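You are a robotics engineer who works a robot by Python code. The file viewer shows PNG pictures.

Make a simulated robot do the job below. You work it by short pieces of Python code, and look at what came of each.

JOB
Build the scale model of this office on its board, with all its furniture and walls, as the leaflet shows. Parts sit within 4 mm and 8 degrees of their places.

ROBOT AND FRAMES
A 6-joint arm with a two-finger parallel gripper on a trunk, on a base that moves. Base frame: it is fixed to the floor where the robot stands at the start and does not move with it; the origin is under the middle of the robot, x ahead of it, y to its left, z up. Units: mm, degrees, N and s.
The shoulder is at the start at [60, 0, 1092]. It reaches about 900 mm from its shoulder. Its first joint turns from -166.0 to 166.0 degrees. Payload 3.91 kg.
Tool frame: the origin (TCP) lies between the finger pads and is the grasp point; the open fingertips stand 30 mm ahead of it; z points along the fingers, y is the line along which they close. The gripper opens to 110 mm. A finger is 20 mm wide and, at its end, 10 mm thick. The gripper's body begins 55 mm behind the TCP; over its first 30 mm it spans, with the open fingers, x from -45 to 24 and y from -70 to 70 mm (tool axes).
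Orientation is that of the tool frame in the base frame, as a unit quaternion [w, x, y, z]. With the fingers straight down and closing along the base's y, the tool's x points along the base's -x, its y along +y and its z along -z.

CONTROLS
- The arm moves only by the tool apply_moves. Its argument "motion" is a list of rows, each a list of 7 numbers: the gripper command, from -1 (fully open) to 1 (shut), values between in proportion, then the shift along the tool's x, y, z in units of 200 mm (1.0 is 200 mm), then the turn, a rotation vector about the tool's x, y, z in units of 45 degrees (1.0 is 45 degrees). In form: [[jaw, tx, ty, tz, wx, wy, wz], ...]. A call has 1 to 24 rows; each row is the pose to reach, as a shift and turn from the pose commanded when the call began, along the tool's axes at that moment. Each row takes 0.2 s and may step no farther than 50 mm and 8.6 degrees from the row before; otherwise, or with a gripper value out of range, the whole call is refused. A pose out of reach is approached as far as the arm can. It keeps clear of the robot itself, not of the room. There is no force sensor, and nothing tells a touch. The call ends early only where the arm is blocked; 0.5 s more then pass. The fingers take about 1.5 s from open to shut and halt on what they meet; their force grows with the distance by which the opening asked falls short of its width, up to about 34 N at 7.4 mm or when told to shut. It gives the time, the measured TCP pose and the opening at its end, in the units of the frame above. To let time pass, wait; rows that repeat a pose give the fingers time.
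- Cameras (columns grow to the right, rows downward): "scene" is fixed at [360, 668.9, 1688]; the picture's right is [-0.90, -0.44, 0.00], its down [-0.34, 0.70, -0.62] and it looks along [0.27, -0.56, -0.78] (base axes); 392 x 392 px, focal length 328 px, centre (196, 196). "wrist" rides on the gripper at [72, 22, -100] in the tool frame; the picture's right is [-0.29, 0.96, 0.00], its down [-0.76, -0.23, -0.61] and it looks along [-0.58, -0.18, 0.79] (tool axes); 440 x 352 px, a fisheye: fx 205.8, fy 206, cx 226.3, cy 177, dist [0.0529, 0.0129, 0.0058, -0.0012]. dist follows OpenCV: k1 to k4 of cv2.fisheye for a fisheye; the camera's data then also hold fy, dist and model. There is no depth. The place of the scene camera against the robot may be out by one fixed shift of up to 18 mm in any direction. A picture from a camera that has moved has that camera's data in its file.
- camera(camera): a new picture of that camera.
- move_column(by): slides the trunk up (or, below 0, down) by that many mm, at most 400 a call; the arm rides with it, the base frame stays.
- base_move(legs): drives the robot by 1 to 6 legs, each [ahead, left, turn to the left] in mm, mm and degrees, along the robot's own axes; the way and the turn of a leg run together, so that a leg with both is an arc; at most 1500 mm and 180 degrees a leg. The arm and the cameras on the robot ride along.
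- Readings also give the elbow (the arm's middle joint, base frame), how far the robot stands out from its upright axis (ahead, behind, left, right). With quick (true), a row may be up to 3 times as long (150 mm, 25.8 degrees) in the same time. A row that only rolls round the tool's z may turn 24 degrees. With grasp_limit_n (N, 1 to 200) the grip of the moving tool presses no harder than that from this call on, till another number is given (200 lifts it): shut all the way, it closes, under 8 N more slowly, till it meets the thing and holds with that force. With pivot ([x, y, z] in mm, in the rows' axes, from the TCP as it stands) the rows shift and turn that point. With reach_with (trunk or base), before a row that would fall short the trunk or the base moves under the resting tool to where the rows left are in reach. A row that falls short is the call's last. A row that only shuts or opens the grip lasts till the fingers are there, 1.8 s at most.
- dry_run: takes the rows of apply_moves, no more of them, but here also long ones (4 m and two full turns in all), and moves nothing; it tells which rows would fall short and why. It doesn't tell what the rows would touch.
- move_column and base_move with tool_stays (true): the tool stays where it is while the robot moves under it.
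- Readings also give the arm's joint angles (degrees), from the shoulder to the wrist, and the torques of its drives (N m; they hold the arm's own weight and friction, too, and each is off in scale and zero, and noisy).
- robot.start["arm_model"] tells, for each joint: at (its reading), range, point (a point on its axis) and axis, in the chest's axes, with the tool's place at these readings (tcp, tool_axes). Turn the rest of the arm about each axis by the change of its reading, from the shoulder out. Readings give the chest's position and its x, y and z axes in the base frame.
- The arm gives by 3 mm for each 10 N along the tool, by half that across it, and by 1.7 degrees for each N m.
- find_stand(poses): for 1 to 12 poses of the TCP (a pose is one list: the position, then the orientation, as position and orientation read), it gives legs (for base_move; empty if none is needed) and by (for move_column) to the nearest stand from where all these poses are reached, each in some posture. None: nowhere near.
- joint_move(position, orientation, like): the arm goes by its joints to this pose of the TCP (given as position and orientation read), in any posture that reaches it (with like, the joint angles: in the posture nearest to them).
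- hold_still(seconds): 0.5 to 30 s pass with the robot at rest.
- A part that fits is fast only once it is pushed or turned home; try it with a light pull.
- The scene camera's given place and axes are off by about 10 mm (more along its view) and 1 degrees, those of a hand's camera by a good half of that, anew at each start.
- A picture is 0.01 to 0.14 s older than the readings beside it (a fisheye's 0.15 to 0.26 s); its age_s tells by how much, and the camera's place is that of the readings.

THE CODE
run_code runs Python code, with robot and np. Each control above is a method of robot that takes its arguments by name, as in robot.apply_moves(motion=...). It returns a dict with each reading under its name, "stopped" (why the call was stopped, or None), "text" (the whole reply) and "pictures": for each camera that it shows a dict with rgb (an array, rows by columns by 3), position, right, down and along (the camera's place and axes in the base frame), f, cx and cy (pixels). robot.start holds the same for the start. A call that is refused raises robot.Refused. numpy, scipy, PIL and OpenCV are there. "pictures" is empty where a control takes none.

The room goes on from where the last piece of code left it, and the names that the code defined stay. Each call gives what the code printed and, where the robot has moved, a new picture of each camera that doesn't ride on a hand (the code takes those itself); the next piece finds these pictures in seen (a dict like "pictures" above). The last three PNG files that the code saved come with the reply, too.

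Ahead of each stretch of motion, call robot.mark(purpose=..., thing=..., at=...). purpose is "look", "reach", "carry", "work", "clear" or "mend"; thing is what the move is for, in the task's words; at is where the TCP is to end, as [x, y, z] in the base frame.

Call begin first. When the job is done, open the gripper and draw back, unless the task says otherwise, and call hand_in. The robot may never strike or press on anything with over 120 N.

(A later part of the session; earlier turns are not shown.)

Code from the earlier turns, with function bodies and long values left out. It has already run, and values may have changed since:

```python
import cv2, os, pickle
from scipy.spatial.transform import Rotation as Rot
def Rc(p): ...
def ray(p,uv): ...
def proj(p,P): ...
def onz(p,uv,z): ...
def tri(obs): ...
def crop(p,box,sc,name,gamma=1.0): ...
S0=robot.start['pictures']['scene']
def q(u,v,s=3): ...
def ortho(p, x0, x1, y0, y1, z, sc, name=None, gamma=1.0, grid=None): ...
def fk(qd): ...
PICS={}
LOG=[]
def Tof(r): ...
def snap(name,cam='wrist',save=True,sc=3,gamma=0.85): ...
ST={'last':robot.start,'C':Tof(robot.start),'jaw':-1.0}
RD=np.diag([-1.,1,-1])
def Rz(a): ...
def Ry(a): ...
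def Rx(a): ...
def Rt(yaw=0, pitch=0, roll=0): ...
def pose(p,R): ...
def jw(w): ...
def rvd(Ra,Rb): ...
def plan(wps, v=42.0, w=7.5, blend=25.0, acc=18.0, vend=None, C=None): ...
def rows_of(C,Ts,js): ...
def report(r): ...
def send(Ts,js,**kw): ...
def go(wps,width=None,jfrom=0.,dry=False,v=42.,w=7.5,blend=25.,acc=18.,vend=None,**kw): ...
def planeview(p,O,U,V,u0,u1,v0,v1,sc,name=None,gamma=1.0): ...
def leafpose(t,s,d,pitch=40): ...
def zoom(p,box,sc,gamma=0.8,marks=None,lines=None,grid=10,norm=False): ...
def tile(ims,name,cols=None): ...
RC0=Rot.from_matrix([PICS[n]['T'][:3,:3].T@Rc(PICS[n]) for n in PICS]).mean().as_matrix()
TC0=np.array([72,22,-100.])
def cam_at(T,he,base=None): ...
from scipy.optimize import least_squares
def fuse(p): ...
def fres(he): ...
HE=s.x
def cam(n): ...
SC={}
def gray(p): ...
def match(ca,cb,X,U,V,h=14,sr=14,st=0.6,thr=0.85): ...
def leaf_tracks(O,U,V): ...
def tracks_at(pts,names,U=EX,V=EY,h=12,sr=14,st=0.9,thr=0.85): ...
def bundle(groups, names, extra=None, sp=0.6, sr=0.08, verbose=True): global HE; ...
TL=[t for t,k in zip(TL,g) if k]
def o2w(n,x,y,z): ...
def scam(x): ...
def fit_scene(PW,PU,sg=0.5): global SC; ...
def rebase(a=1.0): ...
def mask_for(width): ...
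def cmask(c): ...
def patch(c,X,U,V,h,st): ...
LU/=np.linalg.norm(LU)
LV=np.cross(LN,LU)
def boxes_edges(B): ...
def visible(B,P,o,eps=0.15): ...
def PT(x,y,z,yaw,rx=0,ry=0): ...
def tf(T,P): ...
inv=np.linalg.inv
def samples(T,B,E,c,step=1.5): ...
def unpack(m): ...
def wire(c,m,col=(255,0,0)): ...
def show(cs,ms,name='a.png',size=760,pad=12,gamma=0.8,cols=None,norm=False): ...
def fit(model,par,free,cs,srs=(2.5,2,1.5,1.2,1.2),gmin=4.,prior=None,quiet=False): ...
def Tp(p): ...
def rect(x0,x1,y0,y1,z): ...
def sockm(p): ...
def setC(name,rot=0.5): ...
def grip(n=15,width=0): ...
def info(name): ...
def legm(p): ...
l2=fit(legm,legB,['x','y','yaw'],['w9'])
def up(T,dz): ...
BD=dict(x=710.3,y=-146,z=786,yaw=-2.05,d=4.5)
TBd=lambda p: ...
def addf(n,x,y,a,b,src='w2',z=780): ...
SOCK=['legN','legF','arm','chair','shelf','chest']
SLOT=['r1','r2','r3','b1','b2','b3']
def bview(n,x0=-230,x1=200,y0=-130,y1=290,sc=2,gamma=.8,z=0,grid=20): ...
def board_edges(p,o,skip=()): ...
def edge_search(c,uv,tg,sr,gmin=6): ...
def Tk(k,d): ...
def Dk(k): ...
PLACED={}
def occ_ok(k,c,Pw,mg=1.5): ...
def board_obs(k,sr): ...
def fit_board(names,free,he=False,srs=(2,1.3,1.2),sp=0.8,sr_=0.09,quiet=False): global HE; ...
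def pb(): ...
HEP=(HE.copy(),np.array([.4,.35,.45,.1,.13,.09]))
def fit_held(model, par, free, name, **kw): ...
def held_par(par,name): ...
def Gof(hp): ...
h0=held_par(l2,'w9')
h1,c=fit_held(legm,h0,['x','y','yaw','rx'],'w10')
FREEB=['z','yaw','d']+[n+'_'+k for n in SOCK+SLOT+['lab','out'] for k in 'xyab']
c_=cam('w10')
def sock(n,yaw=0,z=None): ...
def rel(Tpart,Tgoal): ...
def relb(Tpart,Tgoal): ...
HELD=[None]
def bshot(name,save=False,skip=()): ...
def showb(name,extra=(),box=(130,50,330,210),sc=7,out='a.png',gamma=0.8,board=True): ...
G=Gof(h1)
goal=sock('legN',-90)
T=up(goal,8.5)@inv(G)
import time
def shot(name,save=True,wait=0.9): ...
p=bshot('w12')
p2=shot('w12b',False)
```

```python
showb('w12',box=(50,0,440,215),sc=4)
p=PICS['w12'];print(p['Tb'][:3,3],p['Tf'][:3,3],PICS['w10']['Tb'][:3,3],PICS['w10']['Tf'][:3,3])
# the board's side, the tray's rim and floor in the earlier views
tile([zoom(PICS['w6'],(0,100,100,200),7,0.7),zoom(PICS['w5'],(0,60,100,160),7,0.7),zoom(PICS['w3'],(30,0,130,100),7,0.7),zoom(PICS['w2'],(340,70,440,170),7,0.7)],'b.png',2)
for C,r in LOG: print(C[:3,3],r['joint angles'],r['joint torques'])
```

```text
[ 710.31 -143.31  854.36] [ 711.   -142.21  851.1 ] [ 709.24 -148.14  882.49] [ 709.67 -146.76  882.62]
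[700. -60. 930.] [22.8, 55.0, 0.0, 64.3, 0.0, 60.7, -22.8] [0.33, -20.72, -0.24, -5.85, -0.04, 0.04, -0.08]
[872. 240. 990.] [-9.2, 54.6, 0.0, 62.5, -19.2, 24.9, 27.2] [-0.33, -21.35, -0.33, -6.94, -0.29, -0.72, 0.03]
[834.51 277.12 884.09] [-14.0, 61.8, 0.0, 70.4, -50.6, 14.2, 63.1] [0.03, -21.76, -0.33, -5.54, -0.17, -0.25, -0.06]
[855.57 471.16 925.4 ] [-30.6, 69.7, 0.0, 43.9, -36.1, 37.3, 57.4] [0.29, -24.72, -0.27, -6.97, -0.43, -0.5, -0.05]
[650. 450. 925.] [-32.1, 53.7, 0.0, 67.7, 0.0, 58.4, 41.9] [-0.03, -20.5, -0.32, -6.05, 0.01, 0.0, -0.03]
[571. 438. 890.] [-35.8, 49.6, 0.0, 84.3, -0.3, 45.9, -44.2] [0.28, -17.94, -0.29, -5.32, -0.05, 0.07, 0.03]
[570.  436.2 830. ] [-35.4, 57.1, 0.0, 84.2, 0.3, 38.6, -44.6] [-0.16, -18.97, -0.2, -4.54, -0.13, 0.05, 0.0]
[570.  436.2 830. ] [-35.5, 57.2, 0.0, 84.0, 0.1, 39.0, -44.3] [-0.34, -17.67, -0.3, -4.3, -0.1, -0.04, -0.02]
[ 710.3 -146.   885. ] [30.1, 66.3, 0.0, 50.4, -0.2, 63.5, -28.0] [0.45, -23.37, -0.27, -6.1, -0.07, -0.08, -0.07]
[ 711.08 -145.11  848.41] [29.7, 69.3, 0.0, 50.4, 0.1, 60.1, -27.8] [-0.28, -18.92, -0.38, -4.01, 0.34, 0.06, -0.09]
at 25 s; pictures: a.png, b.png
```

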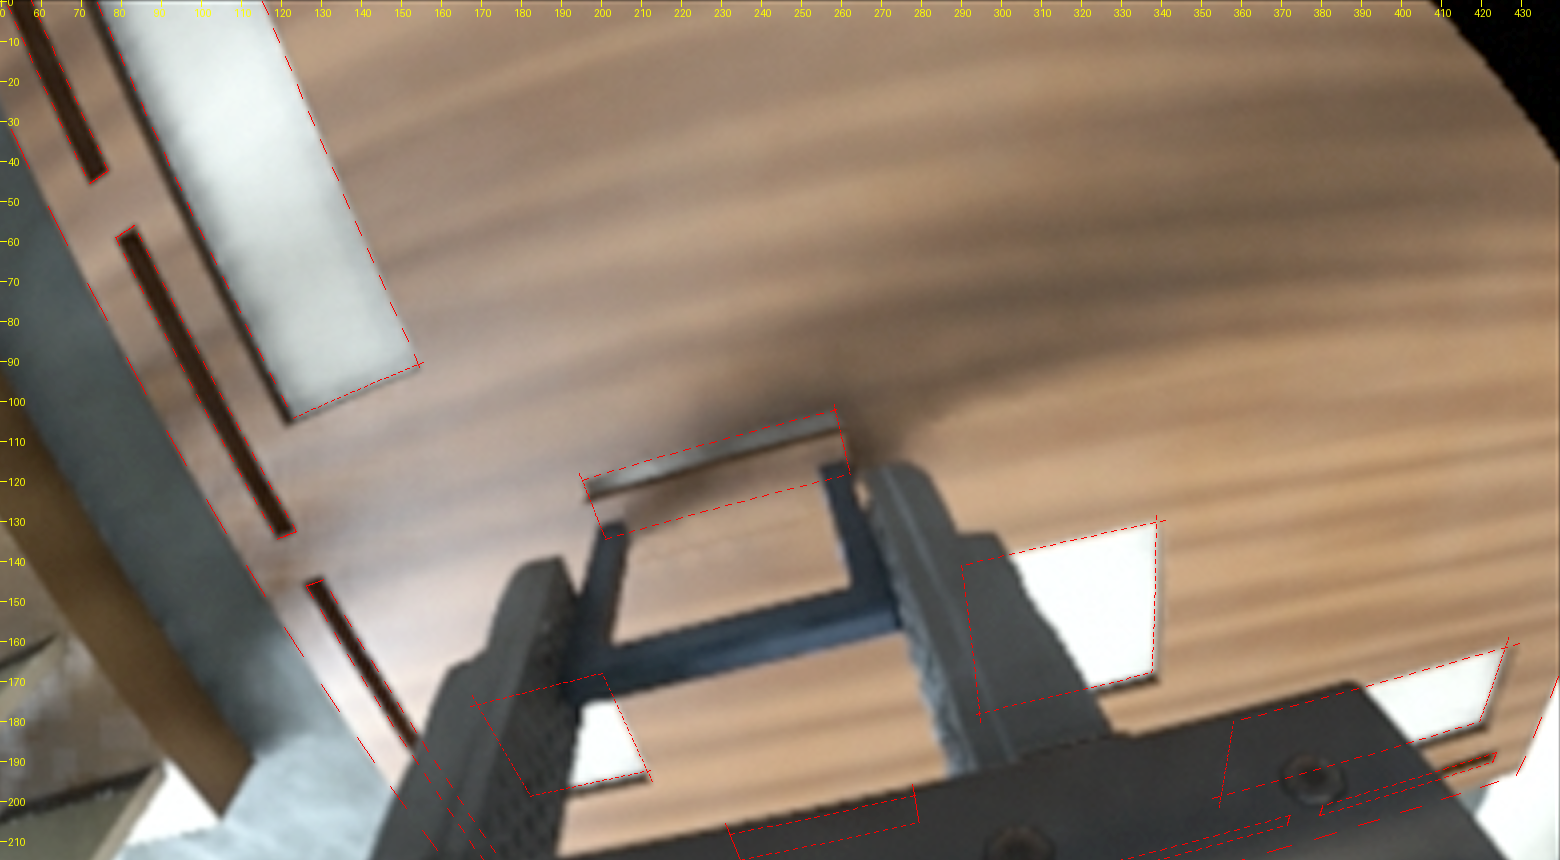

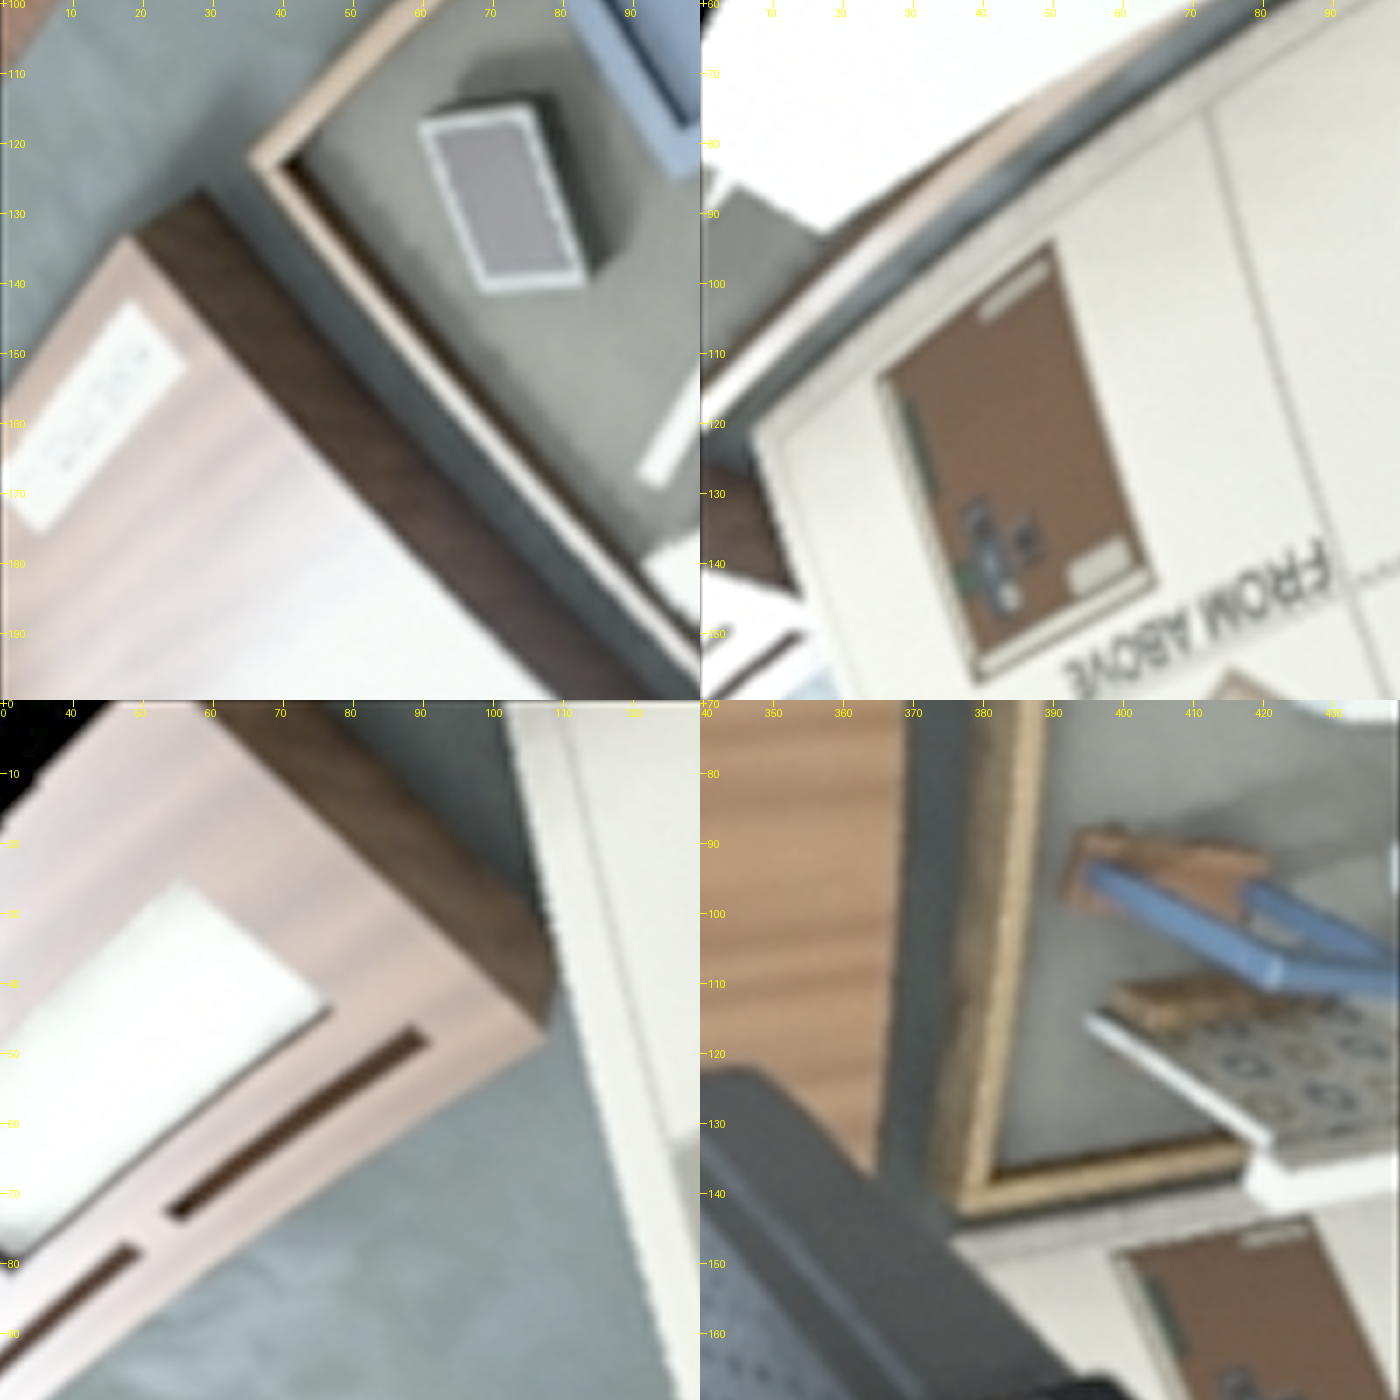

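```python
r=robot.hold_still(seconds=0.5);ST['last']=r;report(r)
p=bshot('w13');print('leg against socket',relb(p['Tb']@G,goal))
tile([showb('w13',[(p['Tb']@G,HELD[0][1])],box=(180,90,280,170),sc=8,out=None),zoom(p,(180,90,280,170),8)],'a.png')
```

```text
t 25.0 pos [711.0, -142.7, 851.6] err [-0.08  2.41  3.19] rot [-0.16 -0.21 -0.41] w 51.5 stop None 
   q [29.8, 69.2, 0.0, 50.5, 0.2, 60.0, -27.8] tq [-0.42, -19.12, -0.34, -4.28, 0.1, 0.01, -0.05] chest [124.2, 157.4, 1092.4]
w13 fused-cmd [-0.16  2.94  2.67] [-0.11 -0.29 -0.38]
  board says [ 0.27 -1.26 -0.37 -0.05  0.01  0.03]
leg against socket [ 0.35  1.54 10.8  -0.15 -0.29 -0.35]
at 25 s; pictures: scene, a.png
```

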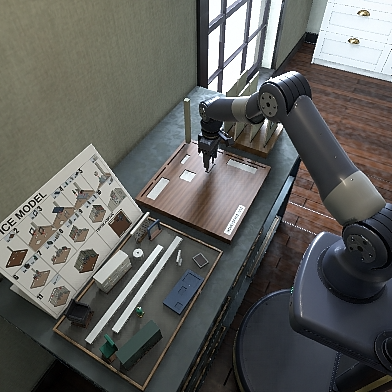

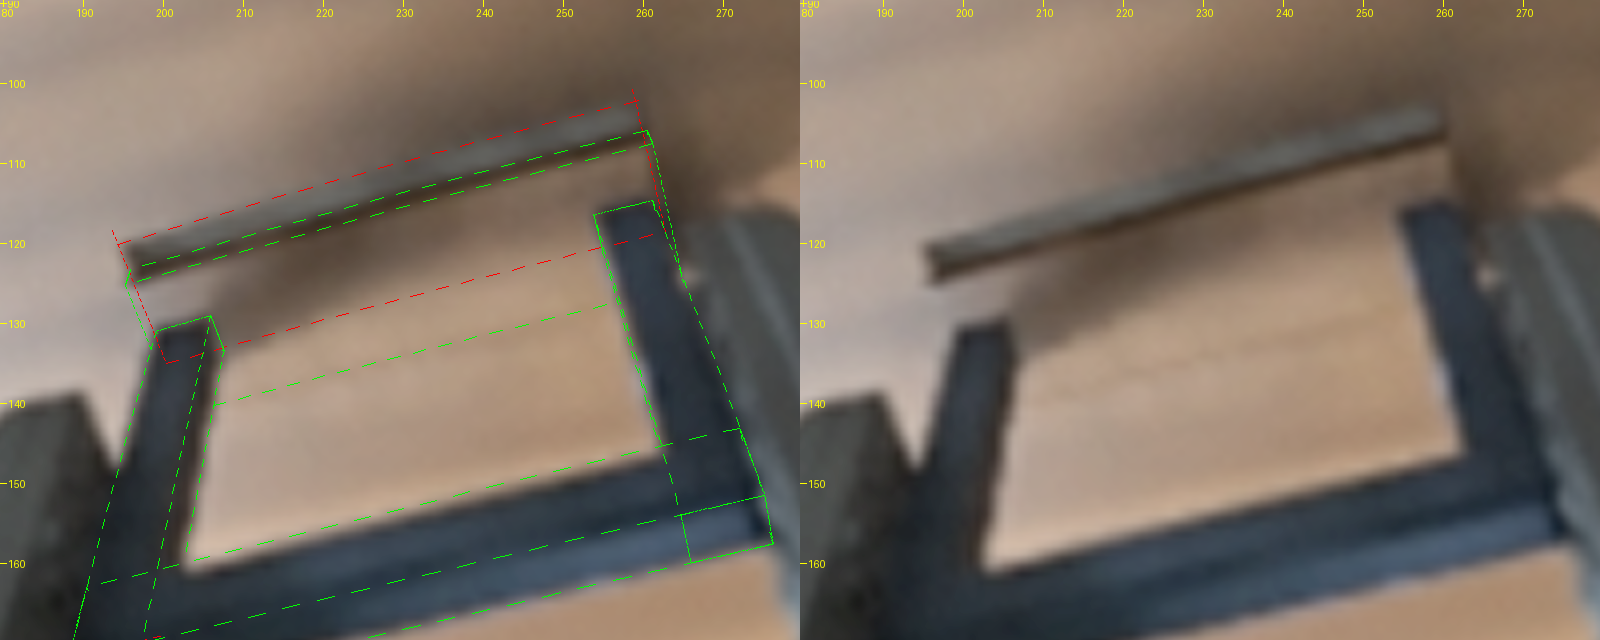

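```python
def shot(name,save=True,wait=0.5):
    if wait:
        ST['last']=robot.hold_still(seconds=wait)
    p=snap(name,save=save);p['Tf']=fuse(p);p['Tb']=p['Tf'].copy();p['C']=ST['C'].copy();gray(p);return p
def tcam(n): return cam_at(pose([0,0,0],RD),HE,PICS[n])
zc=PICS['w13']['Tb'][2,3]-BD['z'];print(zc)
h2=dict(h1,z=-zc,h=5,H=65.5,x=1.0,y=0,PL=54.5,PW=15.5,L=52,rx=0,ry=0)
h2=fit(legm,h2,['x','y','yaw','H','PL','PW','t','b','w','o'],[tcam('w9'),tcam('w10'),tcam('w13')],prior=dict(o=0.3,t=1))
G=Gof(h2);print('leg against socket',relb(PICS['w13']['Tb']@G,goal))
lw=dict(h2);T=PICS['w9']['Tb']@G;lw.update(x=T[0,3],y=T[1,3],z=T[2,3],yaw=-10.3)
show([tcam('w9'),tcam('w13')],legm(h2));show(['w7','w6','s0'],legm(lw),'b.png',size=520)
```

```text
63.678944136057225
x=1.47(0.09) y=0.14(0.11) yaw=-89.82(0.16) H=63.59(0.41) PL=54.08(0.61) PW=16.24(0.17) t=3.74(0.10) b=9.50(0.17) w=5.87(0.12) o=-0.89(0.28) n [330, 276, 317] res 0.20211571553639313
leg against socket [ 2.63  1.2   5.01  0.   -0.3   0.05]
at 25 s; pictures: a.png, b.png
```

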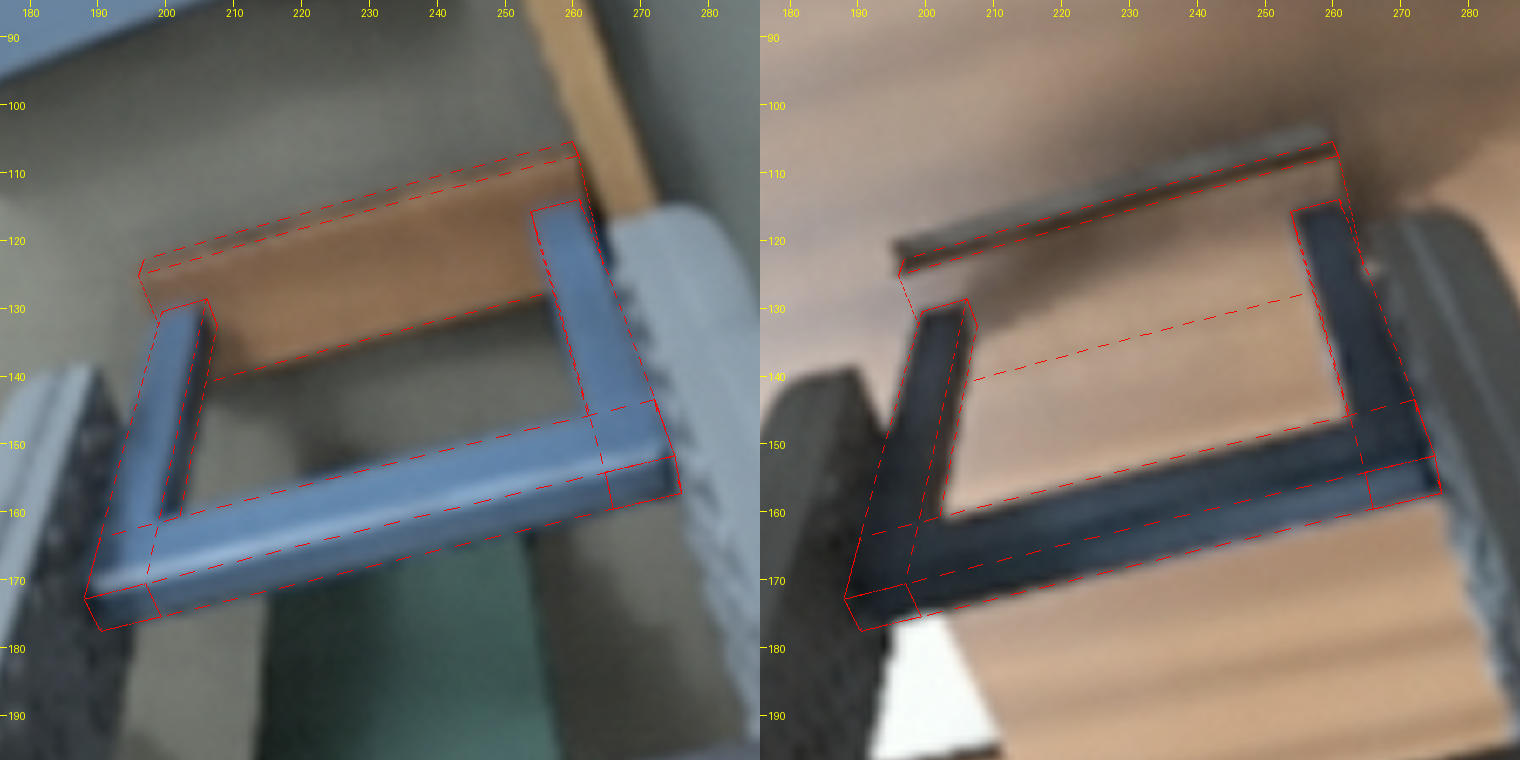

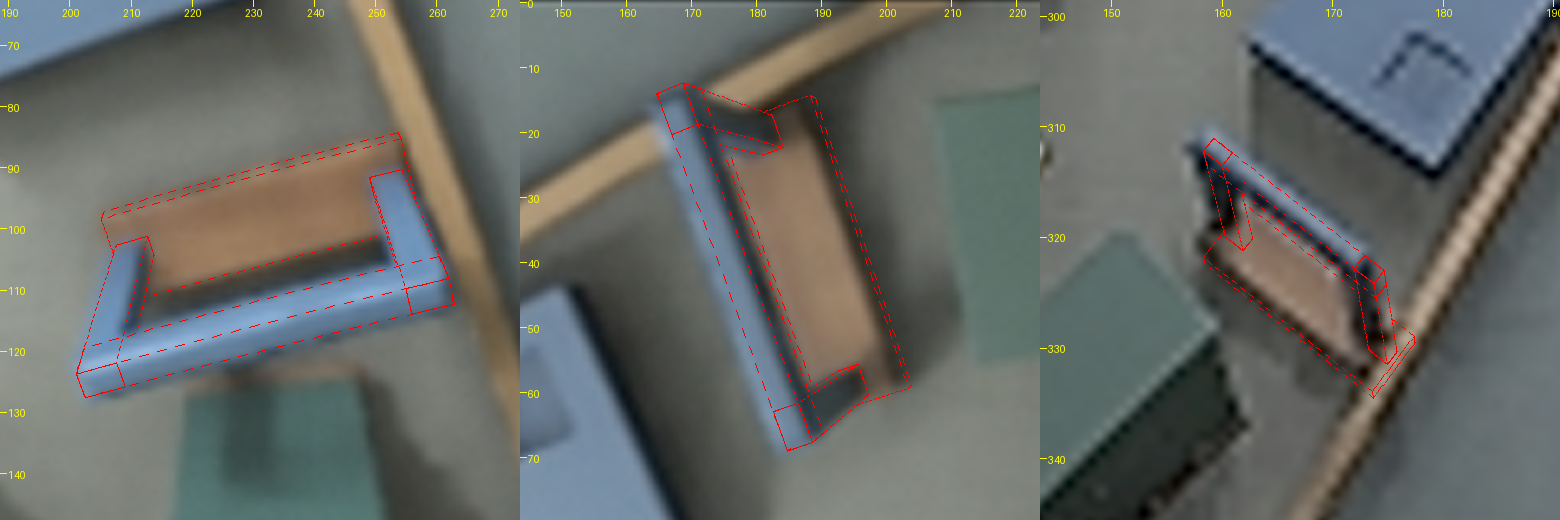

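```python
HELD[0]=(G,legm(h2)[1])
def nudge(dx=0,dy=0,dz=0,dyaw=0,C=None):
    C=ST['C'] if C is None else C
    return pose(C[:3,3]+TBd(BD)[:3,:3]@np.array([dx,dy,dz],float),Rz(dyaw)@C[:3,:3])
j=ST['jaw']
r=send([nudge(-0.5,0,3.5),nudge(-2.5,-0.5,4.2)],[j,j])
p=bshot('w14');print('leg against socket',relb(p['Tb']@G,goal))
tile([showb('w14',[(p['Tb']@G,HELD[0][1])],box=(180,90,280,170),sc=8,out=None),zoom(p,(180,90,280,170),8)],'a.png')
```

```text
t 25.7 pos [709.4, -141.5, 851.1] err [ 0.83  4.03 -1.51] rot [ 0.08  0.13 -0.3 ] w 51.5 stop None 
   q [29.9, 69.1, 0.0, 50.8, 0.2, 60.2, -27.9] tq [0.47, -23.53, -0.38, -6.01, 0.02, -0.03, -0.06] chest [124.7, 157.2, 1092.3]
w14 fused-cmd [ 1.15  2.96 -1.82] [ 0.01 -0.01 -0.37]
  board says [ 0.12 -1.04  0.13 -0.04 -0.03  0.01]
leg against socket [ 1.02  1.12  5.21  0.13 -0.06  0.04]
at 26 s; pictures: scene, a.png
```

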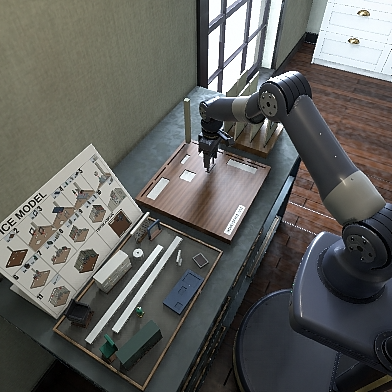

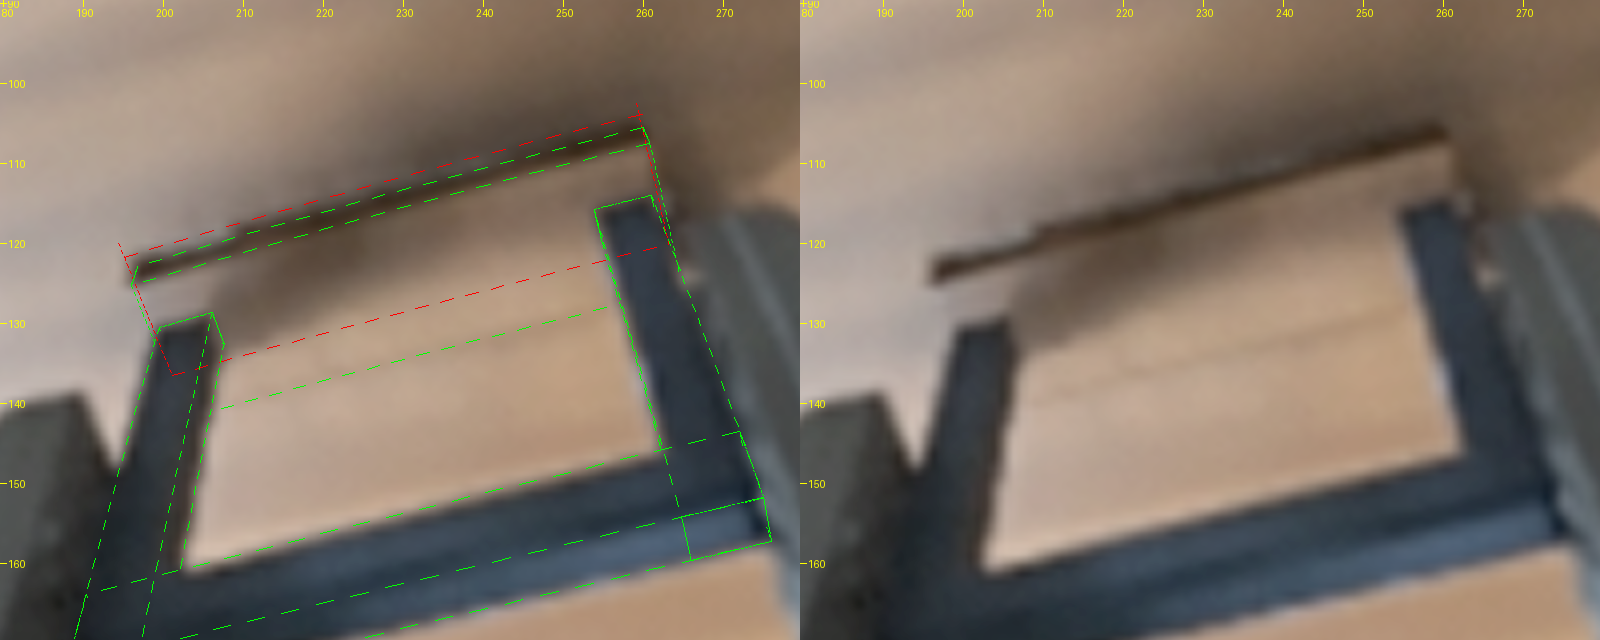

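```python
r=send([nudge(-0.9,-1.0,0),nudge(-0.9,-1.0,-2.5),nudge(-0.9,-1.0,-5.5),nudge(-0.9,-1.0,-8)],[j]*4)
p=bshot('w15');print('leg against socket',relb(p['Tb']@G,goal))
tile([showb('w15',[(p['Tb']@G,HELD[0][1])],box=(180,90,280,170),sc=8,out=None),zoom(p,(180,90,280,170),8)],'a.png')
```

```text
t 27.3 pos [709.4, -142.9, 845.2] err [1.76 3.6  0.59] rot [ 0.08 -0.1  -0.3 ] w 51.5 stop None 
   q [30.0, 69.6, 0.0, 50.9, 0.2, 59.5, -28.1] tq [1.23, -21.49, -0.32, -5.81, -0.16, 0.02, -0.08] chest [124.7, 157.3, 1092.3]
w15 fused-cmd [2.09 3.81 0.39] [ 0.05 -0.11 -0.29]
  board says [-0.94 -1.36 -0.31 -0.08 -0.03 -0.03]
leg against socket [ 0.08  0.63 -1.02  0.12 -0.16  0.09]
at 28 s; pictures: scene, a.png
```

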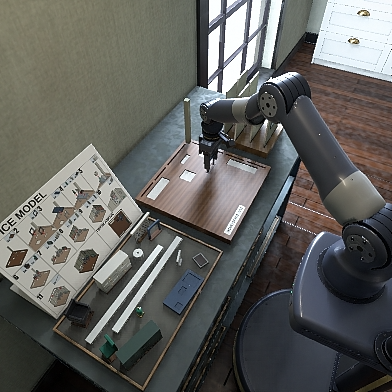

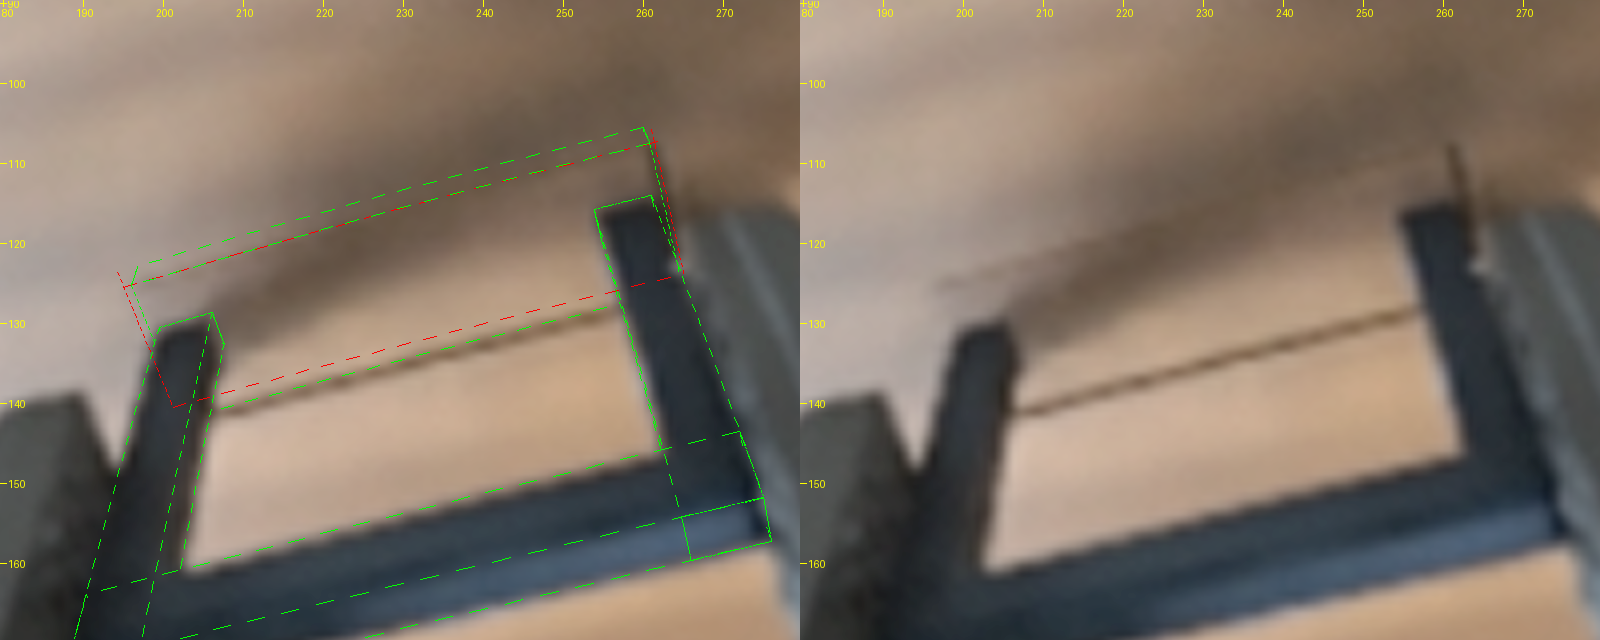

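```python
robot.mark(purpose='work',thing='desk leg',at=[710,-144,844])
r=send([nudge(0.3,0,-2.5),nudge(0.4,0,-4.5)],[j]*2)
p=bshot('w16');print('leg against socket',relb(p['Tb']@G,goal),ST['last']['joint torques'])
r=send([nudge(0,0,4.5),nudge(0,0,9)],[j]*2)
p=bshot('w17');print('leg against socket',relb(p['Tb']@G,goal),ST['last']['joint torques'])
tile([zoom(PICS[n],(180,90,280,170),8) for n in('w16','w17')],'a.png')
```

```text
t 28.4 pos [709.5, -143.0, 845.1] err [1.46 3.51 4.99] rot [ 0.19  0.02 -0.3 ] w 51.5 stop None 
   q [30.0, 69.9, 0.0, 50.4, 0.2, 59.7, -28.1] tq [2.87, -17.03, -0.37, -4.53, -0.6, -0.78, -0.09] chest [124.2, 158.6, 1092.4]
w16 fused-cmd [1.23 3.16 4.13] [ 0.15 -0.05 -0.3 ]
  board says [-0.23 -0.87  0.28 -0.1   0.01 -0.03]
leg against socket [ 0.22  0.55 -1.19  0.2  -0.05  0.08] [2.37, -17.8, -0.27, -4.32, -0.65, -0.67, -0.02]
t 29.8 pos [707.9, -143.9, 847.8] err [-0.14  2.61 -1.31] rot [ 0.19  0.02 -0.3 ] w 51.5 stop None 
   q [30.0, 69.4, 0.0, 50.7, 0.5, 60.1, -28.2] tq [0.46, -23.64, -0.33, -7.09, -0.49, -0.24, 0.03] chest [124.0, 156.8, 1092.4]
w17 fused-cmd [ 1.86  2.05 -0.16] [ 0.27 -0.03 -0.32]
  board says [-0.18  0.13 -0.24 -0.13  0.05 -0.02]
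leg against socket [0.83 0.57 3.   0.29 0.01 0.06] [1.28, -23.8, -0.22, -6.61, -0.34, -0.24, -0.07]
at 30 s; pictures: scene, a.png
```

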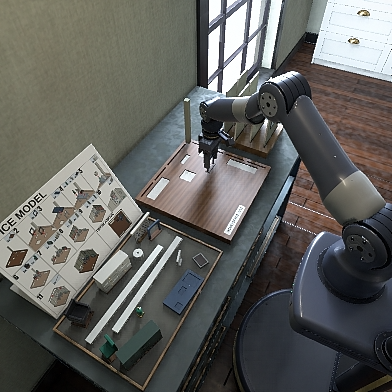

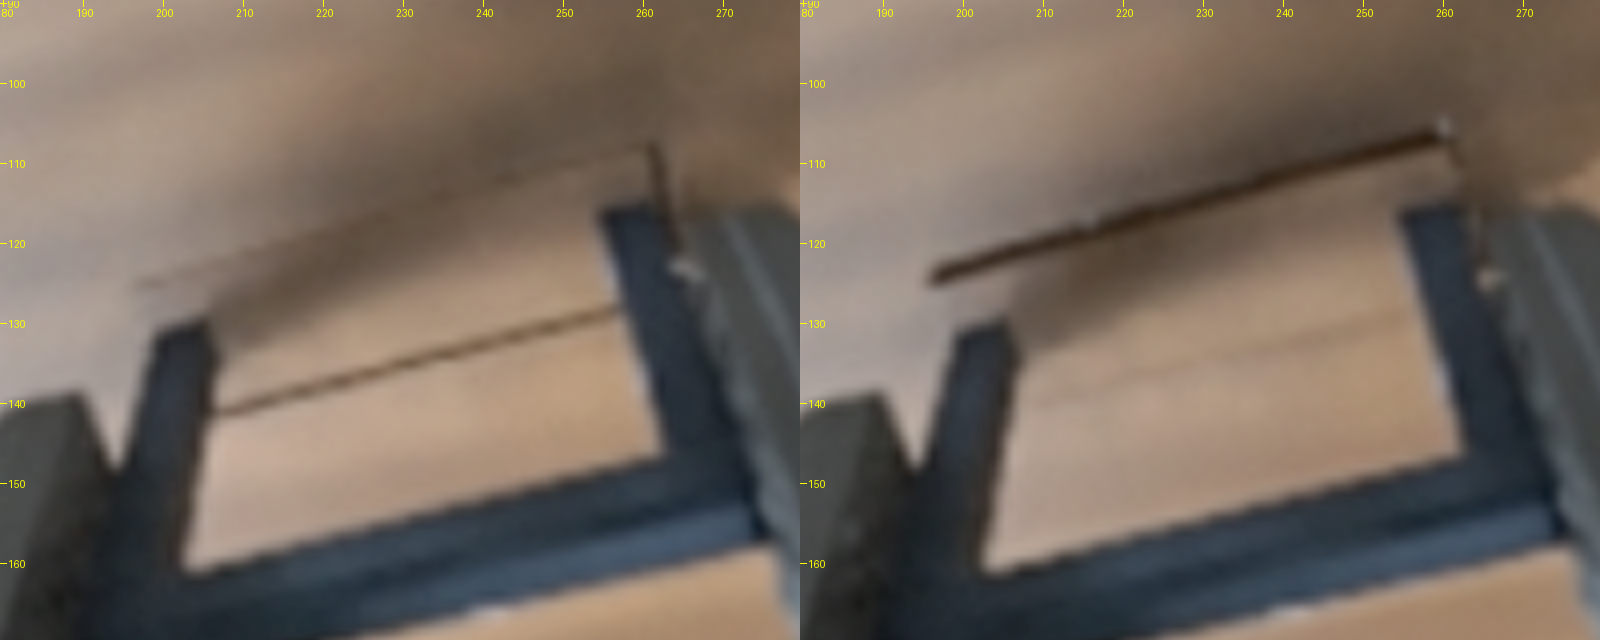

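```python
r=send([nudge(0,0,-3),nudge(0,0,-6),nudge(0,0,-10),nudge(0,0,-13.5)],[j]*4,grasp_limit_n=34)
p=bshot('w18');print('leg against socket',relb(p['Tb']@G,goal),ST['last']['joint torques'])
r=send([nudge(0,0,6),nudge(0,0,11.5)],[j]*2)
p=bshot('w19');print('leg against socket',relb(p['Tb']@G,goal),ST['last']['joint torques'])
tile([zoom(PICS[n],(180,90,280,170),8) for n in('w18','w19')],'a.png')
```

```text
t 31.4 pos [710.5, -143.7, 843.9] err [2.46 2.81 8.29] rot [0.08 0.02 0.16] w 51.1 stop None 
   q [30.0, 70.1, 0.0, 50.0, 0.3, 60.0, -28.5] tq [1.81, -12.77, -0.31, -3.3, -0.66, -0.94, -0.04] chest [122.6, 158.1, 1093.8]
w18 fused-cmd [2.14 3.32 8.24] [ 0.14 -0.07  0.13]
  board says [-0.49 -1.05  0.6  -0.08  0.04 -0.07]
leg against socket [ 0.85  0.59 -1.26  0.22 -0.04  0.47] [2.17, -13.74, -0.4, -3.01, -0.59, -0.95, -0.07]
t 32.7 pos [709.7, -144.5, 847.7] err [1.66 2.01 0.59] rot [ 0.65 -0.1   0.05] w 51.1 stop None 
   q [30.1, 69.6, 0.0, 50.2, 0.7, 60.5, -28.9] tq [1.37, -24.05, -0.24, -7.04, -0.53, -0.2, -0.03] chest [125.4, 157.5, 1092.0]
w19 fused-cmd [2.13 2.42 0.67] [ 0.5  -0.07  0.1 ]
  board says [-0.4  -0.5   0.02 -0.05  0.08  0.01]
leg against socket [0.9  0.66 2.09 0.6  0.   0.52] [1.16, -24.03, -0.38, -6.76, -0.54, -0.32, -0.03]
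at 33 s; pictures: scene, a.png
```

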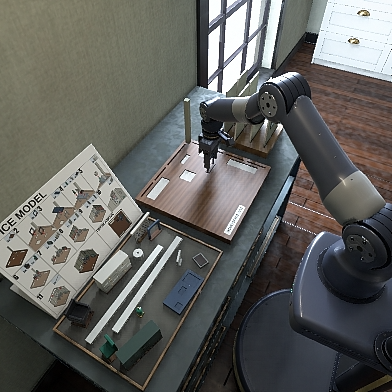

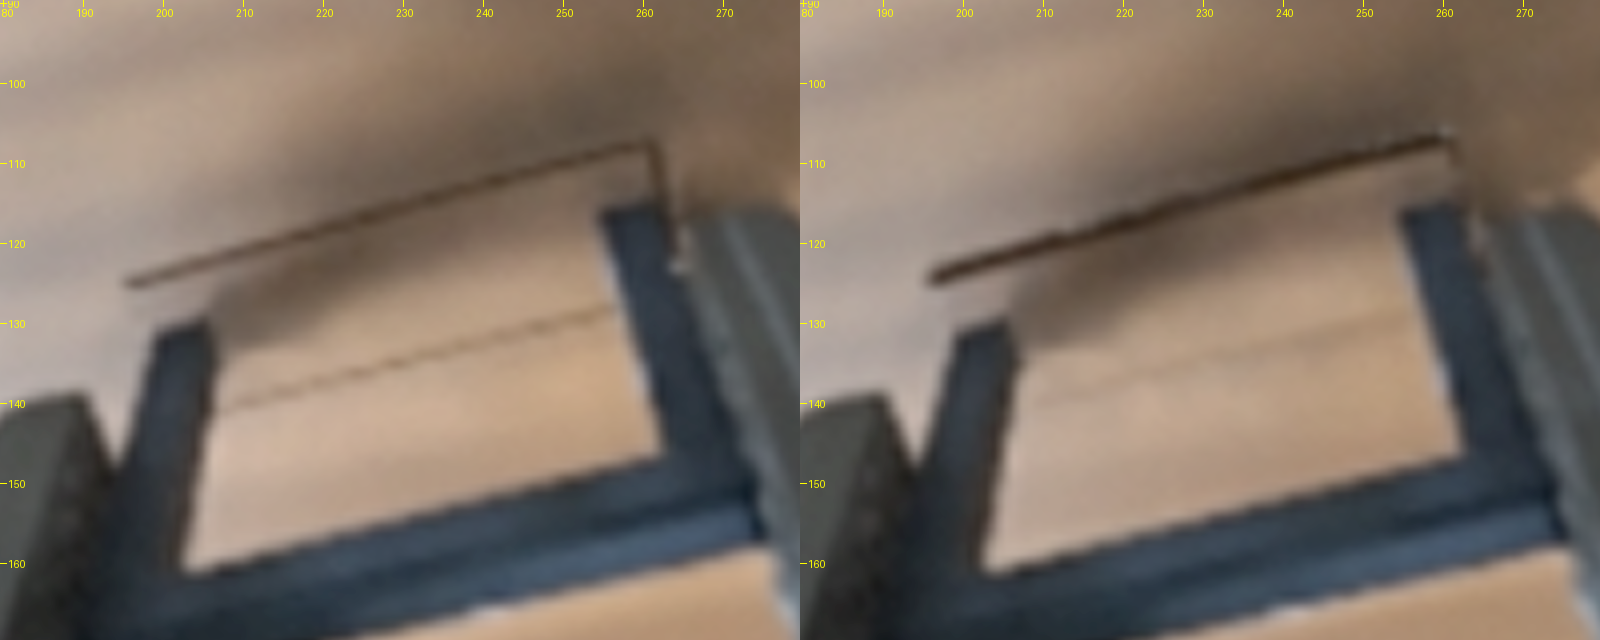

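```python
BD['d']=5.5
HEP=(HE.copy(),np.array([.4,.35,.45,.1,.13,.09]))
for n in('w3','w4','w6'): PICS[n]['skip']=('lab',) if n!='w6' else tuple(SOCK+SLOT)
fit_board(['w0','w1','w2','w10','w13','w14','w3'],FREEB,he=True);pb()
# scene camera against the board and the leaflet
def fit_scene2():
    global SC
    T=TBd(BD);c=cam('s0');k,o,ii,tt,u,nn,w=board_obs('s0',1.5);E=board_edges(BD,o);P=tf(T,E[ii,0]+(E[ii,1]-E[ii,0])*tt[:,None])
    A=[];U=[]
    for t in TL:
        Xk=tri([(cam(a),b) for a,b in t.items()])[0];m=match(cam(list(t)[0]),c,Xk,LU,LV,12,8,1.5,0.8)
        if m is not None:A.append(Xk);U.append(m)
    def res(x):
        c={**S0,**scam(x)};return np.r_[((proj(c,P)-u)*nn).sum(1)*w/0.3,(proj(c,A)-U).ravel()/0.6,x[:3]/15,x[3:]]
    s=least_squares(res,np.zeros(6),loss='soft_l1');SC=scam(s.x);print(s.x,np.median(np.abs(s.fun)))
fit_scene2();fit_scene2()
ZT=764.7
legA=dict(h2,x=758,y=200,z=ZT,yaw=78,o=0,H=64.5,t=4.2,PW=16)
tile([ortho(cam(n),700,850,140,330,ZT+6,4,None,0.7,20) for n in ['w2','s0']],'a.png')
show(['w2','w4','s0'],legm(legA),'b.png',size=520,pad=25)
```

```text
w0 d [-0.09 -0.36  0.42 -0.02 -0.02  0.01] sd [0.63 0.6  0.64] n 133
w1 d [ 1.24  1.86  0.67  0.16 -0.07  0.04] sd [0.54 0.56 0.52] n 336
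w2 d [ 0.43  0.53 -0.54 -0.    0.04  0.  ] sd [0.38 0.38 0.37] n 563
w10 d [-0.26 -1.08 -0.01 -0.02  0.05 -0.02] sd [0.34 0.34 0.37] n 502
w13 d [ 0.42 -0.99 -0.28 -0.03  0.02 -0.  ] sd [0.34 0.34 0.37] n 479
w14 d [ 0.27 -0.75  0.22 -0.01 -0.03 -0.01] sd [0.34 0.34 0.37] n 444
w3 d [-1.63  0.49 -0.52  0.04  0.06 -0.09] sd [0.58 0.66 0.67] n 222
HE [-7.96 -4.51  2.84  0.57 -0.39 -0.21] [0.37 0.33 0.43 0.06 0.06 0.07]
{'z': (787.43, 0.68), 'yaw': (-1.95, 0.08), 'd': (4.95, 0.28)} res 0.13
legN [ 0.12  1.9  16.8  56.61]
legF [112.82   1.82  17.06  57.01]
arm [59.5  76.15 49.27 50.68]
chair [ 59.35 -57.73  37.49  37.53]
shelf [-101.18  -65.73  116.53   35.22]
chest [123.97 181.61  36.81 109.4 ]
r1 [ 65.   -97.24 141.     5.54]
r2 [-57.89 -97.19  76.69   5.91]
r3 [-147.63  -97.16   76.94    6.  ]
b1 [156.3   -6.     5.44 141.  ]
b2 [156.22 117.     5.23  77.  ]
b3 [156.26 207.     5.58  77.  ]
out [-17.16  75.75 377.42 376.32]
[-2.78  4.74 -6.93 -0.97 -1.04  0.46] 0.24974949459503432
[-4.24  3.48 -5.99 -0.9  -1.08  0.52] 0.23157202686247694
at 33 s; pictures: a.png, b.png
```

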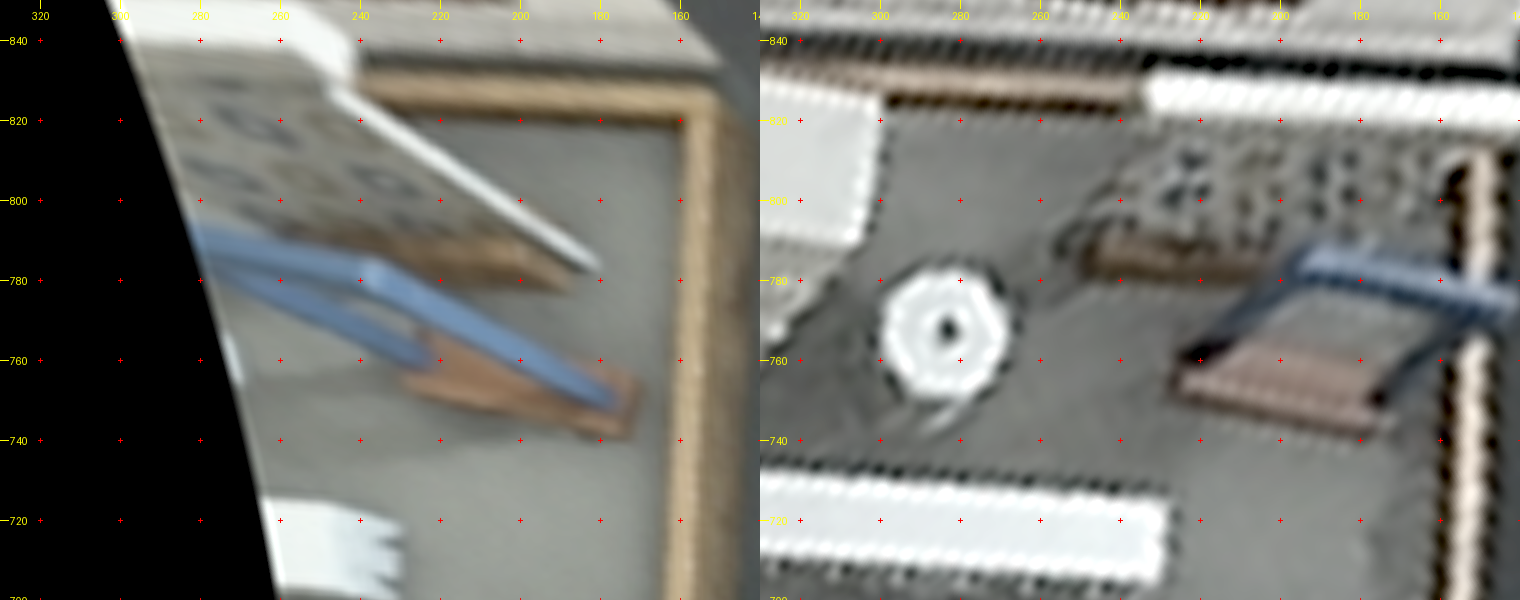

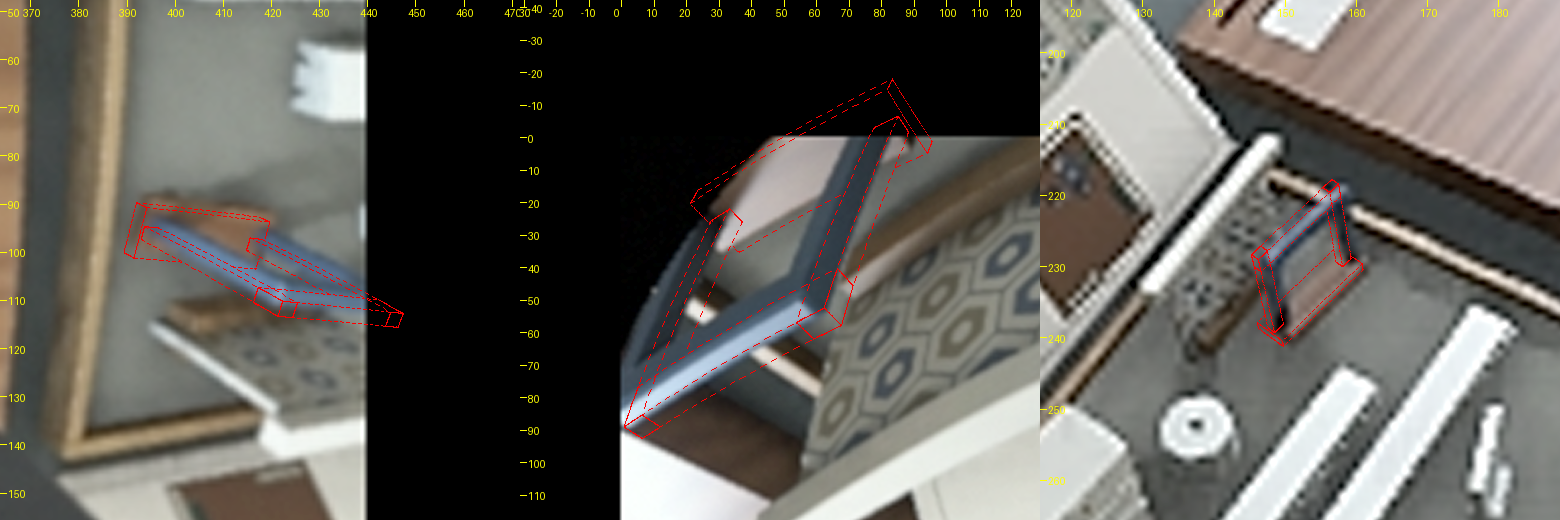

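```python
legA.update(x=754.5,y=200.5)
legA=fit(legm,legA,['x','y','yaw'],['w2','w4'])
robot.mark(purpose='carry',thing='desk leg',at=[710,-144,845])
C1=nudge(0,0,-3.2)
r=send([C1],[j])
robot.mark(purpose='clear',thing='desk leg',at=[710,-144,900])
r=send([C1],[jw(68)])
PLACED['legN']=(sock('legN',-90,-6),legm(legA)[1]);HELD[0]=None
ST['C']=pose(ST['C'][:3,3]+[1.5,2,0.3],ST['C'][:3,:3])
robot.mark(purpose='reach',thing='second desk leg',at=[755,200,829])
r=go([up(ST['C'],62),pose([legA['x'],legA['y']-30,905],Rt(legA['yaw']-90)),pose([legA['x'],legA['y'],885],Rt(legA['yaw']-90))],blend=20)
p=shot('w20');info('w20')
legA=fit(legm,legA,['x','y','yaw'],['w20'])
show(['w20'],legm(legA),pad=25)
```

```text
x=754.11(0.10) y=198.52(0.20) yaw=77.85(0.32) n [146, 192] res 0.34655906591285135
t 33.7 pos [709.0, -144.4, 845.5] err [0.96 2.11 1.59] rot [0.31 0.13 0.05] w 51.1 stop None 
   q [30.0, 70.0, 0.0, 50.1, 0.5, 60.2, -28.7] tq [1.62, -22.92, -0.29, -5.98, -0.48, -0.42, -0.1] chest [125.2, 157.7, 1092.3]
t 34.5 pos [709.9, -145.2, 844.8] err [1.86 1.31 0.89] rot [-0.04 -0.09  0.16] w 68.2 stop None 
   q [30.0, 69.8, 0.0, 50.5, 0.2, 59.5, -28.5] tq [-0.1, -23.43, -0.12, -5.87, -0.08, -0.03, 0.01] chest [125.3, 157.4, 1092.2]
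t 38.1 pos [755.9, 199.7, 884.1] err [ 1.79  1.18 -0.9 ] rot [-0.13 -0.1   0.22] w 68.2 stop None 
   q [-4.0, 61.1, 0.0, 60.9, -0.1, 57.9, 16.1] tq [0.59, -21.34, -0.31, -6.03, -0.06, 0.09, -0.08] chest [123.5, 157.5, 1091.2]
w20 fused-cmd [ 2.01  0.84 -0.8 ] [-0.12 -0.11  0.17]
x=752.61(0.10) y=200.23(0.19) yaw=77.81(0.37) n [258] res 0.38737630473992873
at 39 s; pictures: scene, w20.png, a.png
```

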